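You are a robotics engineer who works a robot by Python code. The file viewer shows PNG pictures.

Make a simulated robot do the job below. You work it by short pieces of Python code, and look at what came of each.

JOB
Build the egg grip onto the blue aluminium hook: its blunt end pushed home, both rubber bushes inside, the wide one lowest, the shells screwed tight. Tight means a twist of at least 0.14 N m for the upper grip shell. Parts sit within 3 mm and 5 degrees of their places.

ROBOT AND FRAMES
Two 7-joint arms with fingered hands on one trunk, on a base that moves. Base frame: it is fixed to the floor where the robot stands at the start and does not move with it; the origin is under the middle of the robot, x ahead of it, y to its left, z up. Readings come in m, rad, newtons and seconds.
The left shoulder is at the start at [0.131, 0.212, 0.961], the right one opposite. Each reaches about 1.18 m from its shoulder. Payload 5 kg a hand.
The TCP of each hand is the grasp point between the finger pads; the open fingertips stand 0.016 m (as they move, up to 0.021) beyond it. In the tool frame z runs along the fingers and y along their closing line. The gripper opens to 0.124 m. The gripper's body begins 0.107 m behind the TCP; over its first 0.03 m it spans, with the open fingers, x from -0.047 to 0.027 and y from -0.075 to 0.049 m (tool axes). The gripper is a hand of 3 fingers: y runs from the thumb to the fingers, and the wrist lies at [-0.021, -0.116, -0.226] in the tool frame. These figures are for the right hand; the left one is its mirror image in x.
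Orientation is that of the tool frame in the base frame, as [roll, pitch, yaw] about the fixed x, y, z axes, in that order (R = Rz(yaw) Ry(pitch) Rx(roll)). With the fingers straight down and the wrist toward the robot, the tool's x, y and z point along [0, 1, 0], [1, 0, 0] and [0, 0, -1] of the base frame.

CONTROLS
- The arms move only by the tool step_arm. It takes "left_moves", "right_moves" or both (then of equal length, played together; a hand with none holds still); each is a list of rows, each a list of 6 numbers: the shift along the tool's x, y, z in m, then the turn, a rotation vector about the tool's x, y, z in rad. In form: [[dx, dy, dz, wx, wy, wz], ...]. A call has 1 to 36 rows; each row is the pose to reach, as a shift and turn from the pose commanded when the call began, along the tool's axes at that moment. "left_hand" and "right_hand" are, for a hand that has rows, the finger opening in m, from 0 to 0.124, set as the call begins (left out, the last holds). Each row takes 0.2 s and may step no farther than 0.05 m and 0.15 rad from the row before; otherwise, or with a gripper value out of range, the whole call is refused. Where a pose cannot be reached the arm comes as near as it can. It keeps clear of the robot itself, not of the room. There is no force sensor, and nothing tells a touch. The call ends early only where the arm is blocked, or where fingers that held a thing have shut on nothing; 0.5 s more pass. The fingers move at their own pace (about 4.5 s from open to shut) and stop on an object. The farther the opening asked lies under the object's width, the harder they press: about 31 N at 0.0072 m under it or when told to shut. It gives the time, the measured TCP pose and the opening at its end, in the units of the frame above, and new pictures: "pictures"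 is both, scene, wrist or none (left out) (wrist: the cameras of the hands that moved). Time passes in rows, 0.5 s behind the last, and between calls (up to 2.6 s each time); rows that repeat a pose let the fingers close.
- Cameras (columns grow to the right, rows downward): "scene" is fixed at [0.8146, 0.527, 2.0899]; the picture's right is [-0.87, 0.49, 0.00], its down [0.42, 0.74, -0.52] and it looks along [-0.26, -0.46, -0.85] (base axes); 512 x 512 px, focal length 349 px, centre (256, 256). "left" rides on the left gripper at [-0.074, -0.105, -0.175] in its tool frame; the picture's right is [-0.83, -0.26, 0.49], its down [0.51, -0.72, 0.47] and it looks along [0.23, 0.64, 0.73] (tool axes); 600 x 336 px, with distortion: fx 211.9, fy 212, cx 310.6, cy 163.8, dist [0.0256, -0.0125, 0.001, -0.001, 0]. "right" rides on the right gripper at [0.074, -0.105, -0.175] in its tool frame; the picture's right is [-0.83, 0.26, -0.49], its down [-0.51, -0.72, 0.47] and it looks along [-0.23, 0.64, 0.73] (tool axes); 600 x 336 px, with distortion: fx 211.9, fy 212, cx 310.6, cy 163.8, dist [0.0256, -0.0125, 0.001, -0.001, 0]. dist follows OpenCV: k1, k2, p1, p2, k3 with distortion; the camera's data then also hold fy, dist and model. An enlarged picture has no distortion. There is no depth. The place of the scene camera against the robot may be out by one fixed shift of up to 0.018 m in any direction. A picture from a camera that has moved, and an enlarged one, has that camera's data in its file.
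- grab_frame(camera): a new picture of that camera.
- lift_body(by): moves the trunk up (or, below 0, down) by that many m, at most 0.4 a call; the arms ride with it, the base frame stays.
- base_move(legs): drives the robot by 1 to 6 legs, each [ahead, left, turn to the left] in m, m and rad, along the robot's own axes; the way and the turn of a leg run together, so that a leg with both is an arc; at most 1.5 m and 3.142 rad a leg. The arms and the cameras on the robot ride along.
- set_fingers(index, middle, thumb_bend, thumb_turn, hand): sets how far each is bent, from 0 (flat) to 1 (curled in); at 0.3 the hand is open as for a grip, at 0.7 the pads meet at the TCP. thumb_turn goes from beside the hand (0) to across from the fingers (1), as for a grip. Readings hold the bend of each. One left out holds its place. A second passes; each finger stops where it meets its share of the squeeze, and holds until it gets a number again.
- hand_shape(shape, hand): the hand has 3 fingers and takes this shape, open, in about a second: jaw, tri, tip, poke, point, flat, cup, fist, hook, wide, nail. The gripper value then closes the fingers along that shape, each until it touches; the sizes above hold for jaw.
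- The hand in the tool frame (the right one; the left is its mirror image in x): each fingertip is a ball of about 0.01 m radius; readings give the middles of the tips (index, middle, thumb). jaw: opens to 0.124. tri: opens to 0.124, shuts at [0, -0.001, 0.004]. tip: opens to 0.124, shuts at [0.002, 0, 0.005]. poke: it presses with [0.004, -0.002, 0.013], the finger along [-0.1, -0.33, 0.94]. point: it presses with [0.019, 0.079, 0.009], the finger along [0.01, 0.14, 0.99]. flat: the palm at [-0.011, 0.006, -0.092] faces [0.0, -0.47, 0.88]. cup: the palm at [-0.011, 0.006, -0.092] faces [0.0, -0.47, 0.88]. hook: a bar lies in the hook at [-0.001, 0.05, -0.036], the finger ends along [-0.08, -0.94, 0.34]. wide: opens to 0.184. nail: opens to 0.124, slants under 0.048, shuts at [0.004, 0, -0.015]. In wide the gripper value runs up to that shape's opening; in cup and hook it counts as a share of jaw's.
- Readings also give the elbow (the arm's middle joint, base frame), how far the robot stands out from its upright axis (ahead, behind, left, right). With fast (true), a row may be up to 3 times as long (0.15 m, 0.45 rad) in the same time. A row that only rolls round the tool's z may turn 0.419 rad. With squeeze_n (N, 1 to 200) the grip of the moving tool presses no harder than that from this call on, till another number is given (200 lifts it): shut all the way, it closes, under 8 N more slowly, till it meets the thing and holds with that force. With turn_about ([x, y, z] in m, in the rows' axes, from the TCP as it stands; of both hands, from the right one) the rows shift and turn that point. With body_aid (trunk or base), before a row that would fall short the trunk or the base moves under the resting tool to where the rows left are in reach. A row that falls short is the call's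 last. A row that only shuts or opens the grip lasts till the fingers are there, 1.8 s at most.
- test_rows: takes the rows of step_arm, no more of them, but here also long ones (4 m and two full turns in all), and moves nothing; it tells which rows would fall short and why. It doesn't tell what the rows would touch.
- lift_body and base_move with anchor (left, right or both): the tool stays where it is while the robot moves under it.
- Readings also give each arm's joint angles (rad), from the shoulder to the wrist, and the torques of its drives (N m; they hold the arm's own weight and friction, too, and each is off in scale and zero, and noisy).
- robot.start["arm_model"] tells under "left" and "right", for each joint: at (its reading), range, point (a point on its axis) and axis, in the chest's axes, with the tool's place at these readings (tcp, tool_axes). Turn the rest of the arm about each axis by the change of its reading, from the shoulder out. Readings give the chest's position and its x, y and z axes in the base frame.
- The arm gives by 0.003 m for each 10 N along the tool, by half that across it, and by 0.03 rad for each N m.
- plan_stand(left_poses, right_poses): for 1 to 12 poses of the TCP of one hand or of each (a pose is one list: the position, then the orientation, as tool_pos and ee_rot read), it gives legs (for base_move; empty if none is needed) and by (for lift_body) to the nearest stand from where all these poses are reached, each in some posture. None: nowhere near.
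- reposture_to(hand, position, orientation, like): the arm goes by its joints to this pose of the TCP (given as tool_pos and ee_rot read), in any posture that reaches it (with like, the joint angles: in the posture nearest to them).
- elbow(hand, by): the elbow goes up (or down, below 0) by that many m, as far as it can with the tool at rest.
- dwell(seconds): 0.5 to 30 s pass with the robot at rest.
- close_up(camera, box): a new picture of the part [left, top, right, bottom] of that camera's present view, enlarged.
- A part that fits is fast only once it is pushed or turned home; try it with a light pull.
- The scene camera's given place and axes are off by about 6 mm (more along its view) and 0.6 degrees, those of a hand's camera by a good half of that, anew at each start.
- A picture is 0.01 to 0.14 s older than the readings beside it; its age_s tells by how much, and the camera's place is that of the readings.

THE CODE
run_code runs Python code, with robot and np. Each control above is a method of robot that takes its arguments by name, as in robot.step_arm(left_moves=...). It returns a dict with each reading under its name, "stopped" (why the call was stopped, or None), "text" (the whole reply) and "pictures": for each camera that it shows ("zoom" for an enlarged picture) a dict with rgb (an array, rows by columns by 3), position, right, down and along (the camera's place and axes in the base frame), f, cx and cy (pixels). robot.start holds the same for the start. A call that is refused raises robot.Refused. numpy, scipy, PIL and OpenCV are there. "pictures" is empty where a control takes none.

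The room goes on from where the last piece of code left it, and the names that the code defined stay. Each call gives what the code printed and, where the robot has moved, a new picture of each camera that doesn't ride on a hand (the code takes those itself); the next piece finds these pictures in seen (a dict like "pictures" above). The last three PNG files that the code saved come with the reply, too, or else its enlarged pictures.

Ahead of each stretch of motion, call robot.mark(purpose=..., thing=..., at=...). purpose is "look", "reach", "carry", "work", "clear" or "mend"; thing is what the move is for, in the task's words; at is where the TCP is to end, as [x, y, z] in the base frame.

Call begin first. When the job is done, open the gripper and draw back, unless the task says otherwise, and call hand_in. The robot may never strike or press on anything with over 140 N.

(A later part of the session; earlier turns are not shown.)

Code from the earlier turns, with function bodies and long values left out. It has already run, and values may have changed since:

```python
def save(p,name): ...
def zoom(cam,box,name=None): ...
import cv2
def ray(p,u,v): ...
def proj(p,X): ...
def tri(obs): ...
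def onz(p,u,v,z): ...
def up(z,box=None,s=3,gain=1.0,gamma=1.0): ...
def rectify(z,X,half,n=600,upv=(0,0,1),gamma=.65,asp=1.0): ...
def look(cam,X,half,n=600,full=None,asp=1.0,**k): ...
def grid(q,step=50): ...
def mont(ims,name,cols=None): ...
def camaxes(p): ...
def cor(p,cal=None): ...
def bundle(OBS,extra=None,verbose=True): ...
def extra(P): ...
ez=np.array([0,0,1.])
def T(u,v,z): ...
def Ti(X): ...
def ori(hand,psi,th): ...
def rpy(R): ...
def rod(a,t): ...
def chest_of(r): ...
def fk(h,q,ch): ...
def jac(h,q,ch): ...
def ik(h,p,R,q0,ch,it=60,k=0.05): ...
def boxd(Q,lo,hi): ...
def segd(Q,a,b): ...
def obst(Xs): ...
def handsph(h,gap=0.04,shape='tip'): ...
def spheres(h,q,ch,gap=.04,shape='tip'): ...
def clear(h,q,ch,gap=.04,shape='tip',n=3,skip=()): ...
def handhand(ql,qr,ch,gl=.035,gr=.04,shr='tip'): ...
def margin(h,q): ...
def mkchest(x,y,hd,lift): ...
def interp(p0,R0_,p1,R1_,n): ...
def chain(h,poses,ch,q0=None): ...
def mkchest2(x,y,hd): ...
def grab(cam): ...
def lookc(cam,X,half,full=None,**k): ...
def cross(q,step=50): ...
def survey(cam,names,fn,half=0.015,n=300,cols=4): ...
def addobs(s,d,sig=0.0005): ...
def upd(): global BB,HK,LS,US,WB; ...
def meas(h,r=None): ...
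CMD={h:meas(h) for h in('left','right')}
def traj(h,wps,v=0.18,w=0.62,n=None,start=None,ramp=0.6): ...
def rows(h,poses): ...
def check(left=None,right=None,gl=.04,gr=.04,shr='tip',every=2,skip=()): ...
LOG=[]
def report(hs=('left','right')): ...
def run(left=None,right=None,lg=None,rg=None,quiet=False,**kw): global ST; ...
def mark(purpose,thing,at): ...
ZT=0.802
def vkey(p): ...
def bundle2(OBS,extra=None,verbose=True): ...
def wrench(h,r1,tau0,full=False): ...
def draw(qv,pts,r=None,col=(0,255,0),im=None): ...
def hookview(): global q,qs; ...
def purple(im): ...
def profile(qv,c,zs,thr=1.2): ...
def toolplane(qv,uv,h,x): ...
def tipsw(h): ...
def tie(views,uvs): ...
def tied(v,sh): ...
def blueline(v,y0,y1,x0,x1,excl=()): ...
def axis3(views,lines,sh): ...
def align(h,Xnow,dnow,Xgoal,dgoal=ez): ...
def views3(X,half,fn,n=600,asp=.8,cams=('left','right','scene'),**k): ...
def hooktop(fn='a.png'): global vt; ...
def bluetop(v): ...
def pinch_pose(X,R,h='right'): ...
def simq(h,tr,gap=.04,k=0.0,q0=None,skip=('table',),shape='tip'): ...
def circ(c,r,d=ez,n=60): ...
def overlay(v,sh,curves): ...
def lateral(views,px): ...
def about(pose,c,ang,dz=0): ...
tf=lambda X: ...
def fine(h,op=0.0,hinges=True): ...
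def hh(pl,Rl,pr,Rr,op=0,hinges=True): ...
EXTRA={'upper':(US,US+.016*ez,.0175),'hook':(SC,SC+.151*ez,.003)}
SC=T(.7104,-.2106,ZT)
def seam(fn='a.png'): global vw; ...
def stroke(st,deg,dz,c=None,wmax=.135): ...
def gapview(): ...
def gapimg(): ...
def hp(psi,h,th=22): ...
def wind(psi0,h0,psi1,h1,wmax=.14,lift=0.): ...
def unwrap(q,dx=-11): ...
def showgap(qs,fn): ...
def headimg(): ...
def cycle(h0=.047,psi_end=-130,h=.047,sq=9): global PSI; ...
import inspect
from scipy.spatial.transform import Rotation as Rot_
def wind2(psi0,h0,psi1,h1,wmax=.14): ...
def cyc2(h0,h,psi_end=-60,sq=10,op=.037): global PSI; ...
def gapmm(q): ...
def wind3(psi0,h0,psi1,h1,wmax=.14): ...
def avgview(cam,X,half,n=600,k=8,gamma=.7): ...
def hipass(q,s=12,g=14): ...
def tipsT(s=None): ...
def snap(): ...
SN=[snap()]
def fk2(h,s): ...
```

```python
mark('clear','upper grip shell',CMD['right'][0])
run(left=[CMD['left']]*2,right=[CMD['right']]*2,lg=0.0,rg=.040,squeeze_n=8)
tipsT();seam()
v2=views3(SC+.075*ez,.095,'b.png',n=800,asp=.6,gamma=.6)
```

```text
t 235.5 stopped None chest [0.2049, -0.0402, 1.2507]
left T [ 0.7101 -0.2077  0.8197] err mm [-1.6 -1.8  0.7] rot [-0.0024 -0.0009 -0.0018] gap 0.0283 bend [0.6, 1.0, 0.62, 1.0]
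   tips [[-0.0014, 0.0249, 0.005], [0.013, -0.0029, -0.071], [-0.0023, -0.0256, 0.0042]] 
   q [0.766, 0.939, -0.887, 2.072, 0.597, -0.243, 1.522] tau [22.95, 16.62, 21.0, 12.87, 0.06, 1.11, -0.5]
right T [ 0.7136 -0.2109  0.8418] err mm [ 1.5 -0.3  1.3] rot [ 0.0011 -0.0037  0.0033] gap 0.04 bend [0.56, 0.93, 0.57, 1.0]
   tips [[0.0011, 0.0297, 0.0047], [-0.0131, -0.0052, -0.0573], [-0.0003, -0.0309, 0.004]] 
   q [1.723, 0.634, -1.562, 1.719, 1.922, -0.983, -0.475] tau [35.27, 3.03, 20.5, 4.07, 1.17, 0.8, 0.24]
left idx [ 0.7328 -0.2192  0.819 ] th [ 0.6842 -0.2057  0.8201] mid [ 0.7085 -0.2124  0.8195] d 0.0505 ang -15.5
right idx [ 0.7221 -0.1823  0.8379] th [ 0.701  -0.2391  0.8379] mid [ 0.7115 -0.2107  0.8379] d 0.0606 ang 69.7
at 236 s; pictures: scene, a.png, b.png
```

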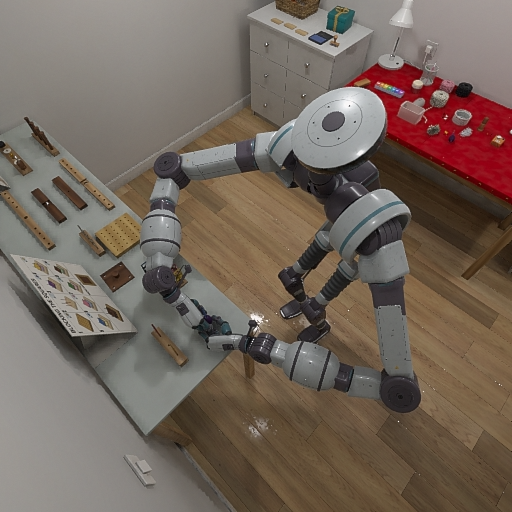

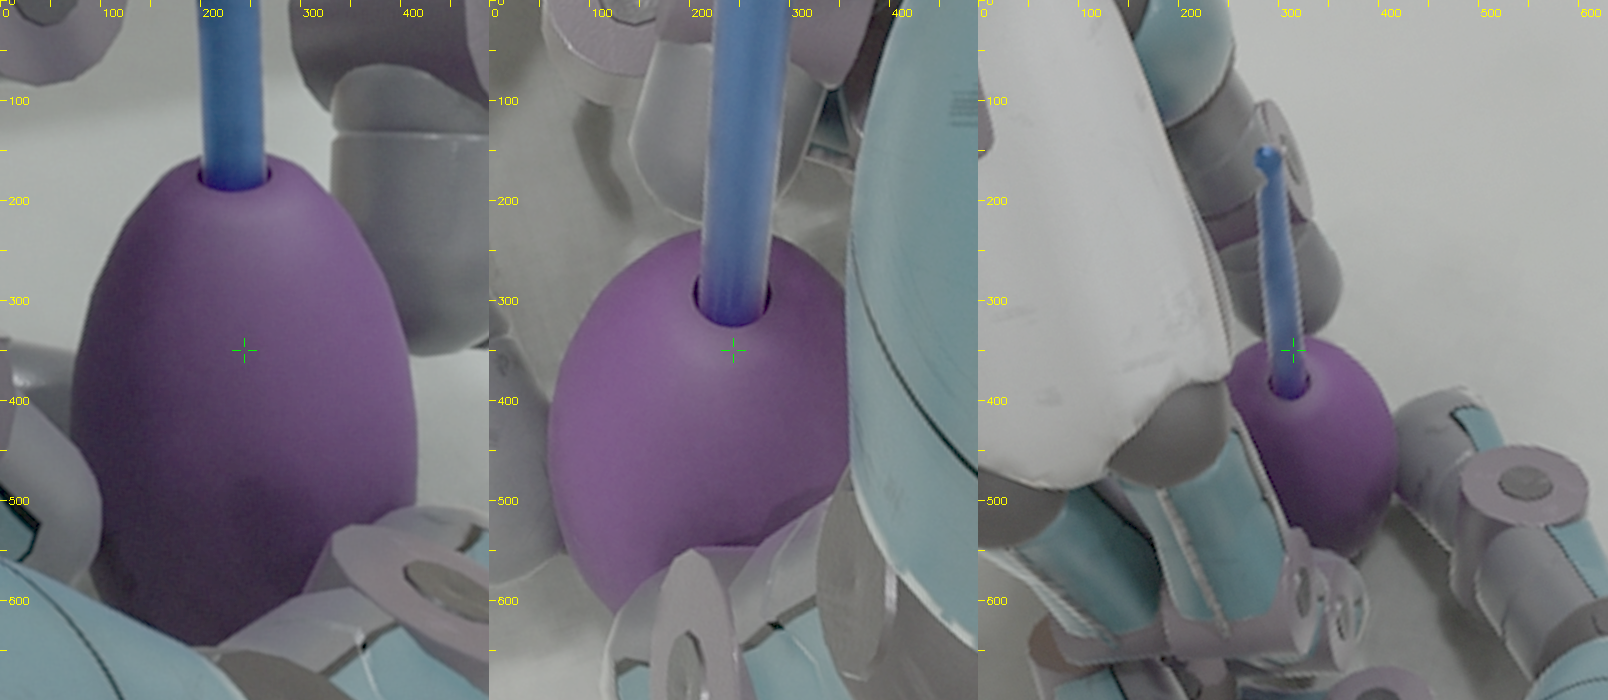

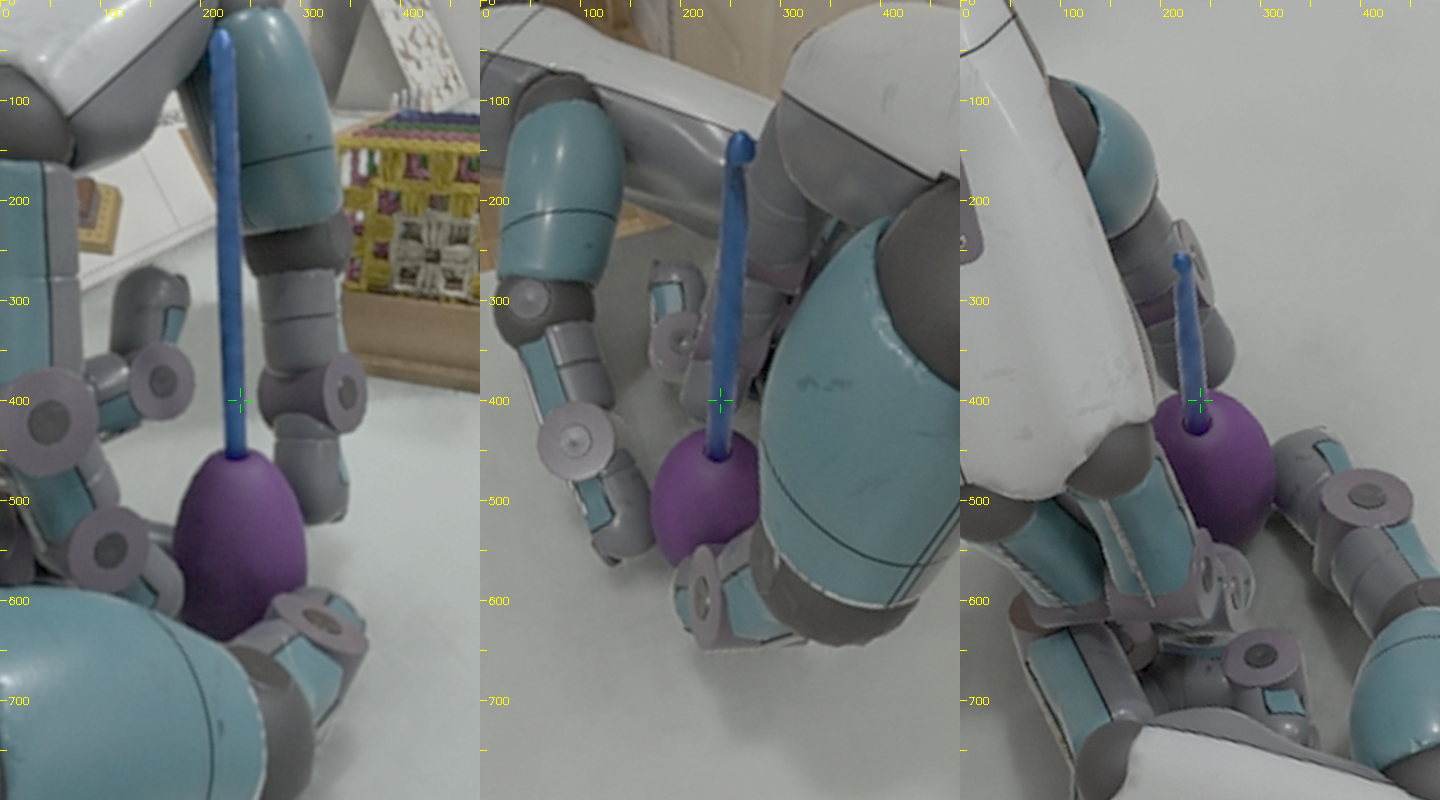

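```python
mark('clear','egg grip',CMD['left'][0])
run(left=[CMD['left']]*2,lg=.052)
tipsT()
v2=views3(SC+.075*ez,.095,'b.png',n=800,asp=.6,gamma=.6)
pr,Rr_=CMD['right'];pl,Rl_=CMD['left']
wr=[(pr-.04*Rr_[:,2],Rr_),(pr-.12*Rr_[:,2],Rr_),(T(.765,-.30,1.03),ori('right',-50,22))]
wl=[(pl-.04*Rl_[:,2],Rl_),(pl-.13*Rl_[:,2]+.05*ez,Rl_)]
TR=traj('right',wr,v=.10);TL=traj('left',wl,v=.08,n=len(TR))
print(len(TR),[round(1000*hh(*a,*b,op=.008)[0],1) for a,b in zip(TL,TR)])
def hookclear(h,pose,op):
    A,ra,na=fine(h,op);A=A@pose[1].T+pose[0];zs=np.linspace(.002,.154,60)
    rr=np.maximum(.003,np.where(zs<.025,.0175*np.sqrt(np.clip(1-((zs-.025)/.027)**2,0,1)),.0175*np.sqrt(np.clip(1-((zs-.025)/.036)**2,0,1))))
    dxy=np.linalg.norm((A-SC)[:,:2],axis=1)[:,None]-rr[None];dz=(A-SC)[:,2][:,None]-zs[None]
    D=np.hypot(np.maximum(dxy,0),dz)-ra[:,None];return round(1000*D.min(),1)
print([hookclear('right',b,.007) for b in TR]);print([hookclear('left',a,.009) for a in TL])
check(left=TL,right=TR,gl=.052,gr=.05,every=3,skip=('hook',))
```

```text
t 237.2 stopped None chest [0.205, -0.0402, 1.2507]
left T [ 0.7101 -0.2078  0.8193] err mm [-1.6 -1.9  0.3] rot [-0.0019  0.0008 -0.0017] gap 0.0518 bend [0.52, 0.93, 0.53, 1.0]
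   tips [[-0.0004, 0.0352, 0.0041], [0.0132, -0.0052, -0.057], [0.0005, -0.0364, 0.004]] 
   q [0.768, 0.939, -0.887, 2.072, 0.597, -0.243, 1.522] tau [24.96, 16.81, 20.74, 12.64, 0.09, 1.4, -0.54]
right T [ 0.7137 -0.2109  0.8417] err mm [ 1.6 -0.3  1.2] rot [ 0.0011 -0.0037  0.0033] gap 0.04 bend [0.56, 0.93, 0.57, 1.0]
   tips [[0.0011, 0.0297, 0.0047], [-0.0131, -0.0052, -0.0573], [-0.0003, -0.0309, 0.004]] 
   q [1.723, 0.634, -1.562, 1.719, 1.922, -0.983, -0.475] tau [34.89, 2.45, 20.24, 4.02, 1.2, 0.82, 0.2]
left idx [ 0.7431 -0.2208  0.818 ] th [ 0.6741 -0.2017  0.8172] mid [ 0.7086 -0.2112  0.8176] d 0.0716 ang -15.5
right idx [ 0.7222 -0.1823  0.8378] th [ 0.7011 -0.2392  0.8378] mid [ 0.7116 -0.2108  0.8378] d 0.0606 ang 69.7
15 [np.float64(6.7), np.float64(11.8), np.float64(13.0), np.float64(21.7), np.float64(35.4), np.float64(49.3), np.float64(64.0), np.float64(79.8), np.float64(97.5), np.float64(115.9), np.float64(135.2), np.float64(155.5), np.float64(172.3), np.float64(182.4), np.float64(185.7)]
[np.float64(3.5), np.float64(5.8), np.float64(12.8), np.float64(22.0), np.float64(25.9), np.float64(30.8), np.float64(36.5), np.float64(42.7), np.float64(47.8), np.float64(57.1), np.float64(69.8), np.float64(85.0), np.float64(98.8), np.float64(107.4), np.float64(110.3)]
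[np.float64(5.9), np.float64(6.9), np.float64(11.1), np.float64(18.7), np.float64(27.9), np.float64(37.7), np.float64(47.7), np.float64(58.3), np.float64(69.2), np.float64(80.3), np.float64(91.5), np.float64(99.9), np.float64(105.5), np.float64(108.6), np.float64(109.6)]
0  l [ 0.712 -0.204  0.82 ] e0.000 m(0.44, 3) [(0.007, 'table', 'mid'), (0.076, 'rack', 'index')] r [ 0.713 -0.211  0.843] e0.000 m(0.79, 3) [(0.031, 'table', 'thumb'), (0.071, 'yel', 'palm')] (0.003, 'index', 'mid')
3  l [ 0.72  -0.176  0.832] e0.000 m(0.43, 3) [(0.019, 'table', 'mid'), (0.073, 'rack', 'index')] r [ 0.729 -0.217  0.885] e0.000 m(0.81, 3) [(0.063, 'yel', 'palm'), (0.07, 'red', 'palm')] (0.024, 'index', 'index')
6  l [ 0.728 -0.144  0.855] e0.000 m(0.4, 3) [(0.042, 'table', 'mid'), (0.082, 'rack', 'index')] r [ 0.75  -0.224  0.938] e0.000 m(0.83, 5) [(0.069, 'yel', 'mid'), (0.088, 'red', 'palm')] (0.061, 'index', 'index')
9  l [ 0.736 -0.117  0.883] e0.000 m(0.38, 3) [(0.07, 'table', 'mid'), (0.094, 'rack', 'index')] r [ 0.761 -0.248  0.988] e0.000 m(0.81, 5) [(0.09, 'yel', 'mid'), (0.093, 'red', 'mid')] (0.11, 'index', 'index')
12  l [ 0.741 -0.095  0.914] e0.000 m(0.35, 3) [(0.101, 'table', 'mid'), (0.113, 'yel', 'index')] r [ 0.765 -0.289  1.023] e0.000 m(0.71, 3) [(0.102, 'red', 'index'), (0.122, 'yel', 'index')] (0.163, 'index', 'index')
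14  l [ 0.742 -0.091  0.922] e0.000 m(0.34, 3) [(0.109, 'table', 'mid'), (0.114, 'yel', 'index')] r [ 0.765 -0.3    1.03 ] e0.000 m(0.68, 3) [(0.103, 'red', 'index'), (0.131, 'yel', 'index')] (0.177, 'index', 'index')
{'left': array([ 1.13,  1.33, -1.17,  2.17,  1.05, -0.04,  1.37]), 'right': array([ 1.76,  0.8 , -1.22,  1.83,  1.76, -1.1 ,  0.08])}
every row is in reach
left fingertips at the last pose, as now bent (base frame): [[0.774, 0.113, 0.919], [0.732, 0.174, 0.932], [0.701, 0.113, 0.919]]
right fingertips at the last pose, as now bent (base frame): [[0.833, -0.05, 1.026], [0.844, -0.099, 1.078], [0.8, -0.101, 1.026]]
at 237 s; pictures: scene, b.png
```

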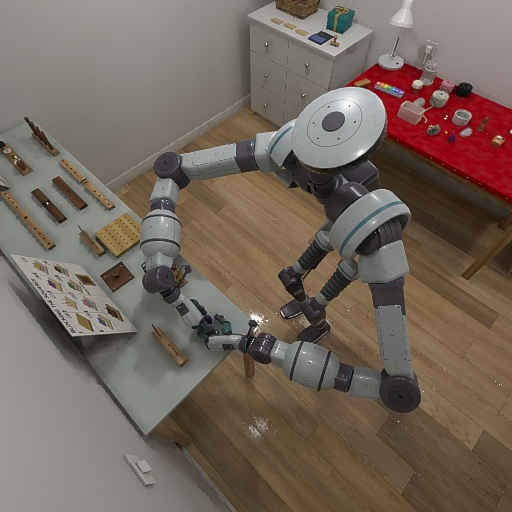

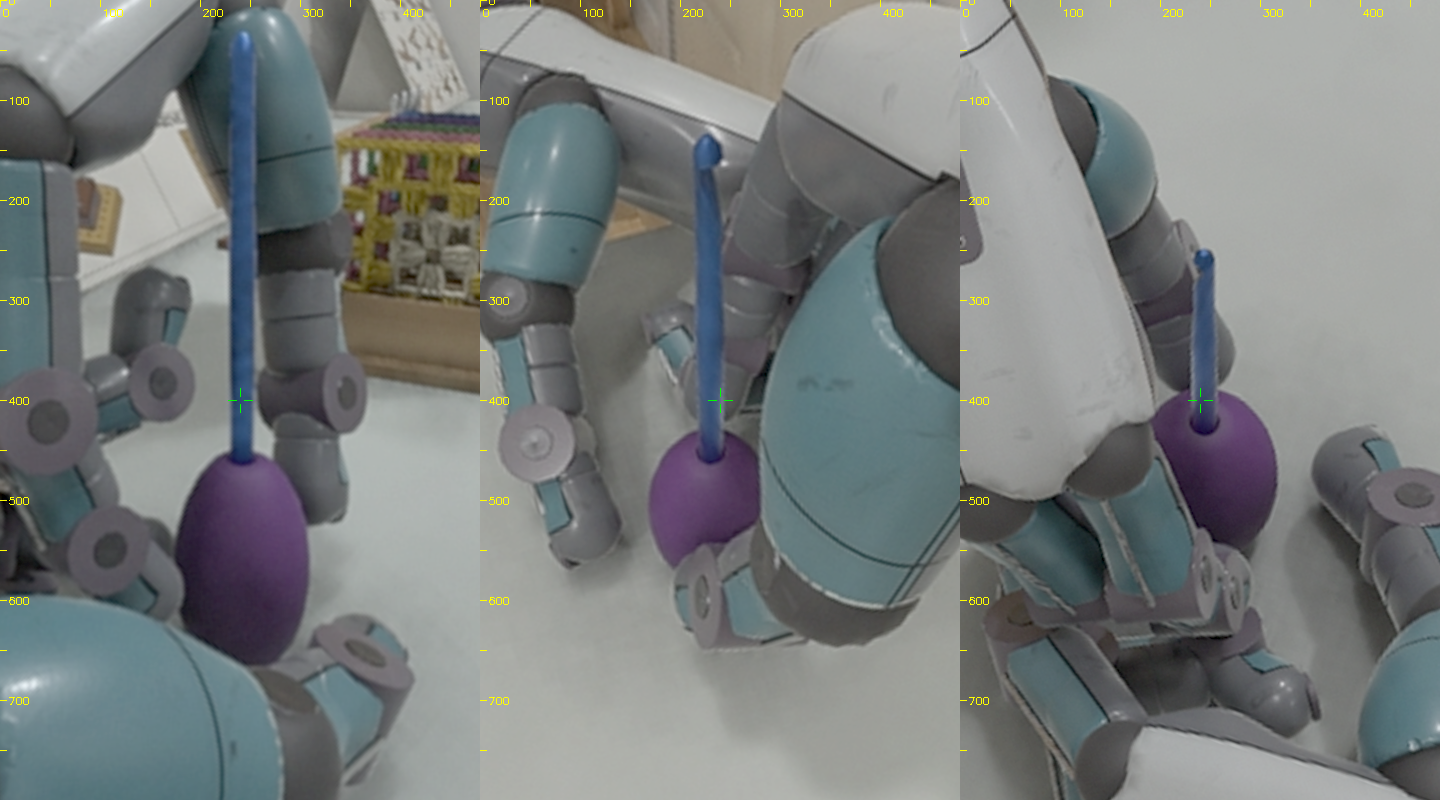

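```python
mark('clear','egg grip',TR[-1][0])
run(left=TL,right=TR,lg=.06,rg=.055)
v2=views3(SC+.075*ez,.095,'b.png',n=800,asp=.6,gamma=.6)
q=lookc('scene',T(.86,-.36,ZT),.36,n=900,gamma=.8);mont([q],'a.png')
```

```text
t 240.7 stopped None chest [0.2053, -0.0402, 1.2502]
left T [ 0.7415 -0.0916  0.9207] err mm [-1.  -0.4 -1.2] rot [-0.0019  0.0008 -0.0017] gap 0.0603 bend [0.5, 0.93, 0.51, 1.0]
   tips [[0.0003, 0.0398, 0.0049], [0.0132, -0.0041, -0.0566], [-0.001, -0.0407, 0.0046]] 
   q [1.152, 1.33, -1.203, 2.171, 0.927, -0.035, 1.499] tau [24.86, 20.08, 24.72, 7.76, 0.23, 1.35, -0.5]
right T [ 0.7652 -0.3     1.0299] err mm [ 0.2 -0.  -0.1] rot [-0.0023  0.0012  0.0039] gap 0.0511 bend [0.52, 0.93, 0.54, 1.0]
   tips [[0.0002, 0.037, 0.0054], [-0.0131, -0.0052, -0.0573], [0.0006, -0.0379, 0.004]] 
   q [1.974, 0.833, -1.503, 1.827, 1.899, -0.948, 0.026] tau [34.55, 2.31, 21.76, 1.75, 0.95, 1.19, 0.24]
at 241 s; pictures: scene, b.png, a.png
```

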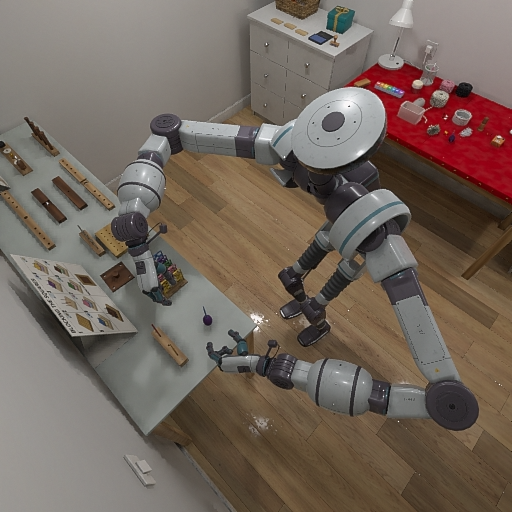

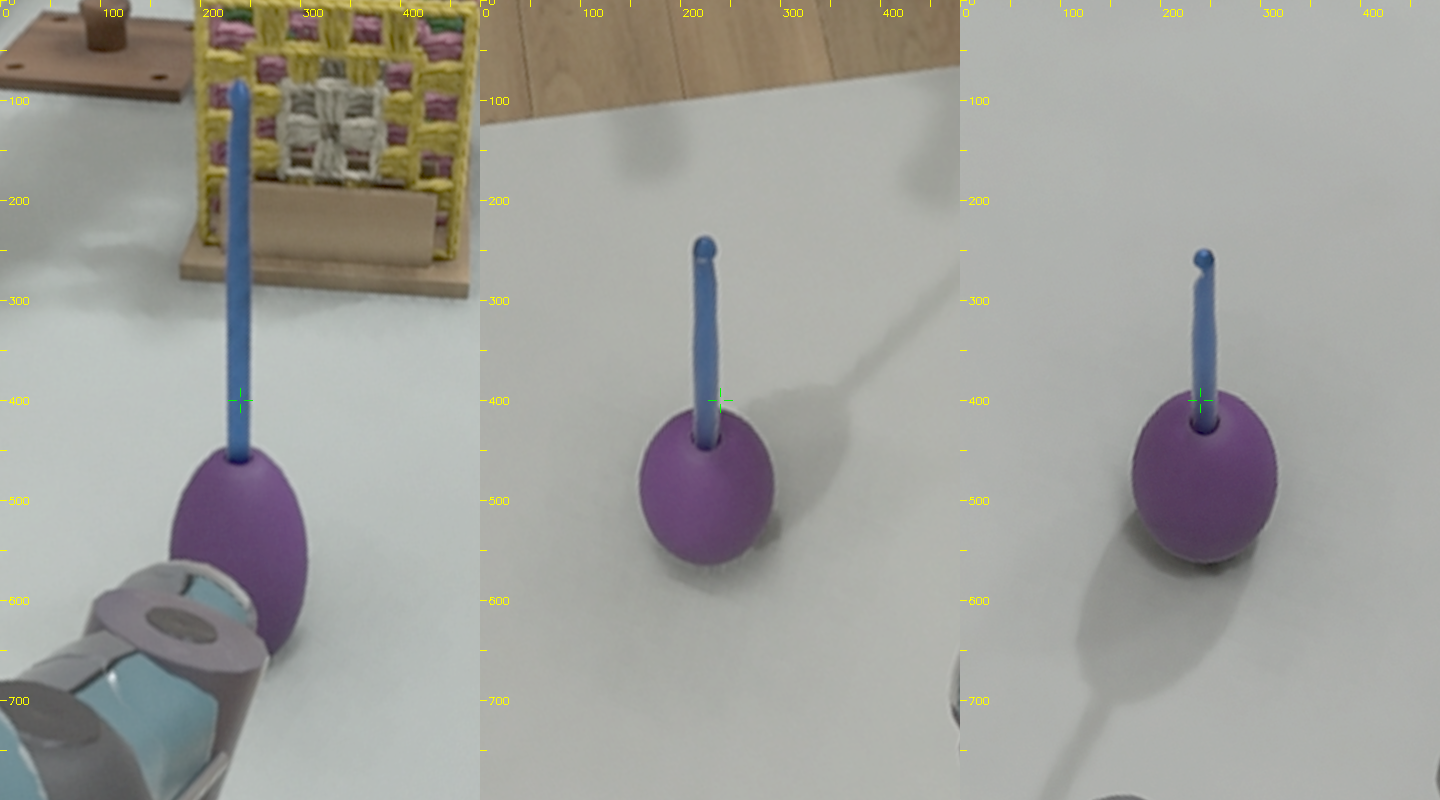

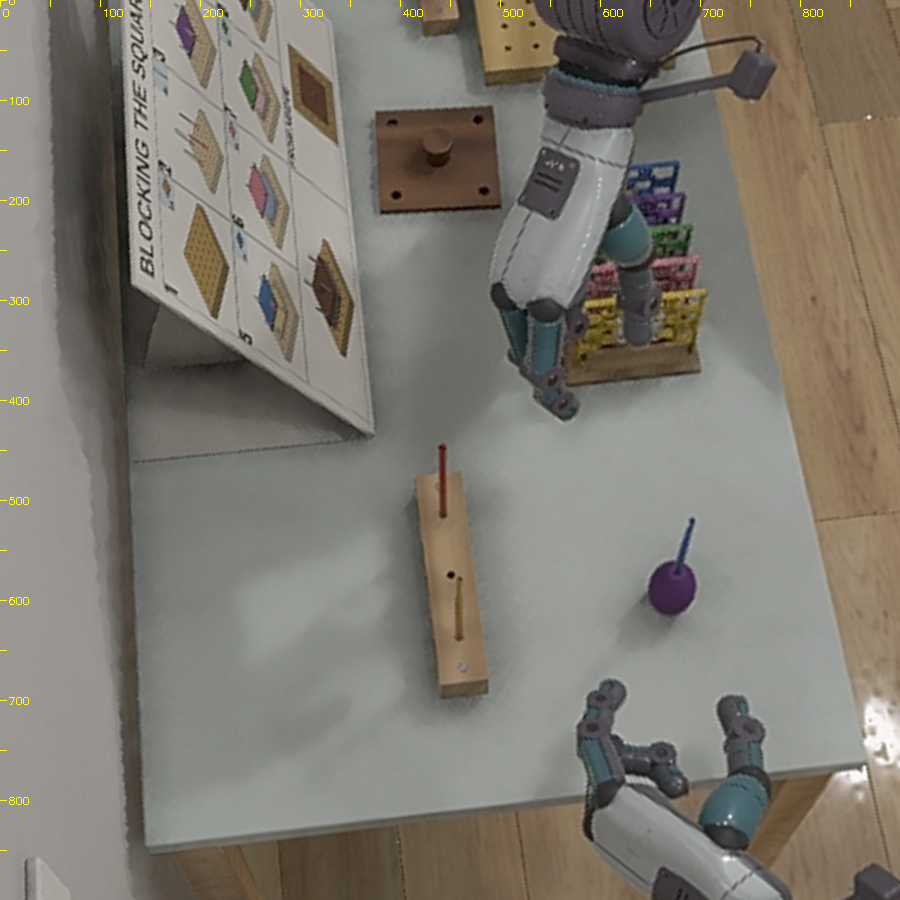

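```python
a=robot.start['pictures']['scene']['rgb'];b=grab('scene')['rgb']
d=np.clip(np.abs(cv2.GaussianBlur(a,(0,0),1).astype(int)-cv2.GaussianBlur(b,(0,0),1).astype(int))*4,0,255).astype(np.uint8)
mont([{'rgb':a},{'rgb':b},{'rgb':d}],'a.png')
mont([cross(lookc('left',SC+.154*ez,.015,n=500,gamma=.7)),cross(lookc('left',SC+.03*ez,.035,n=500,gamma=.5)),cross(lookc('right',SC+.03*ez,.035,n=500,gamma=.5))],'b.png')
```

```text
at 241 s; pictures: a.png, b.png
```

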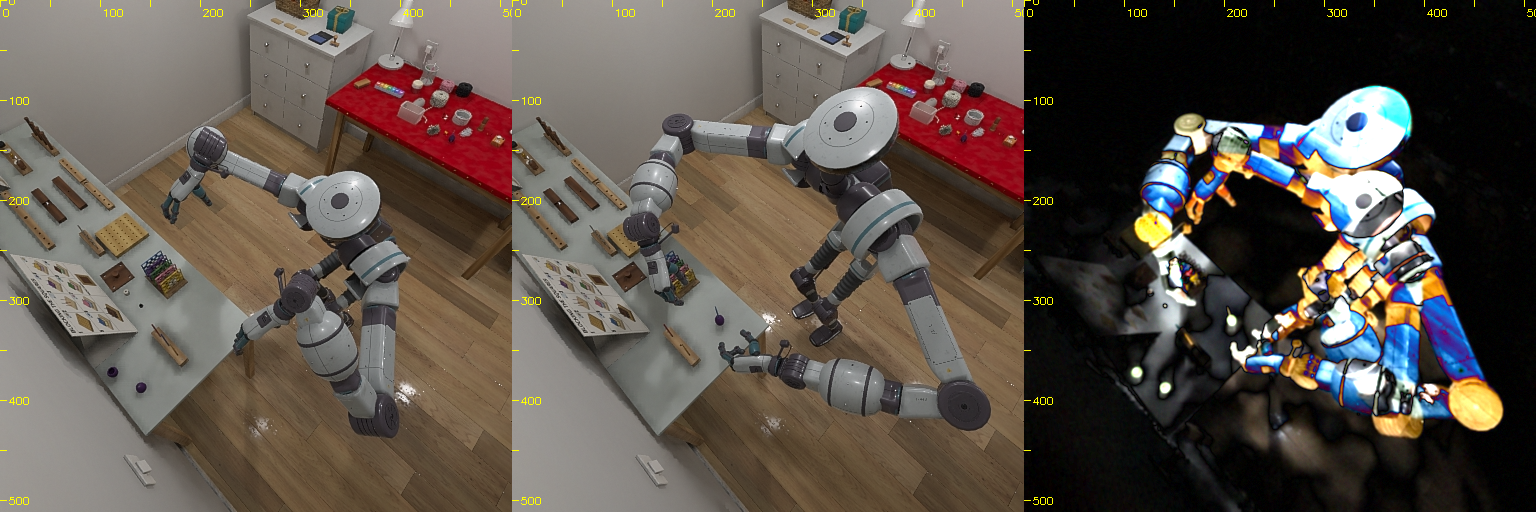

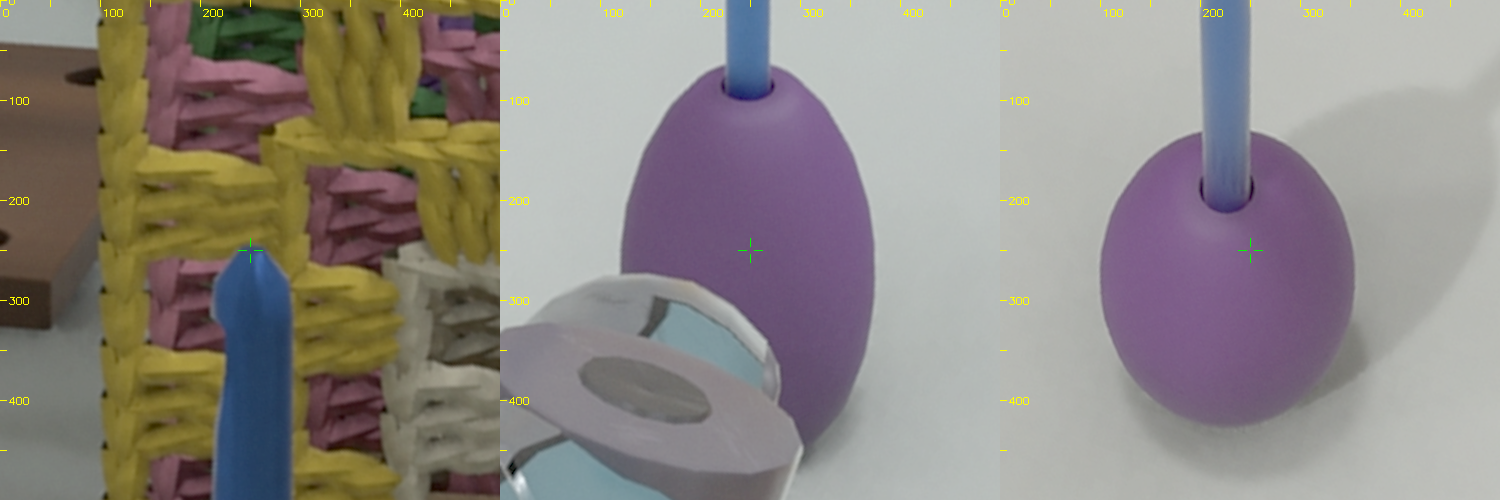

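Request:
hand_in()

```text
Handed in.
```

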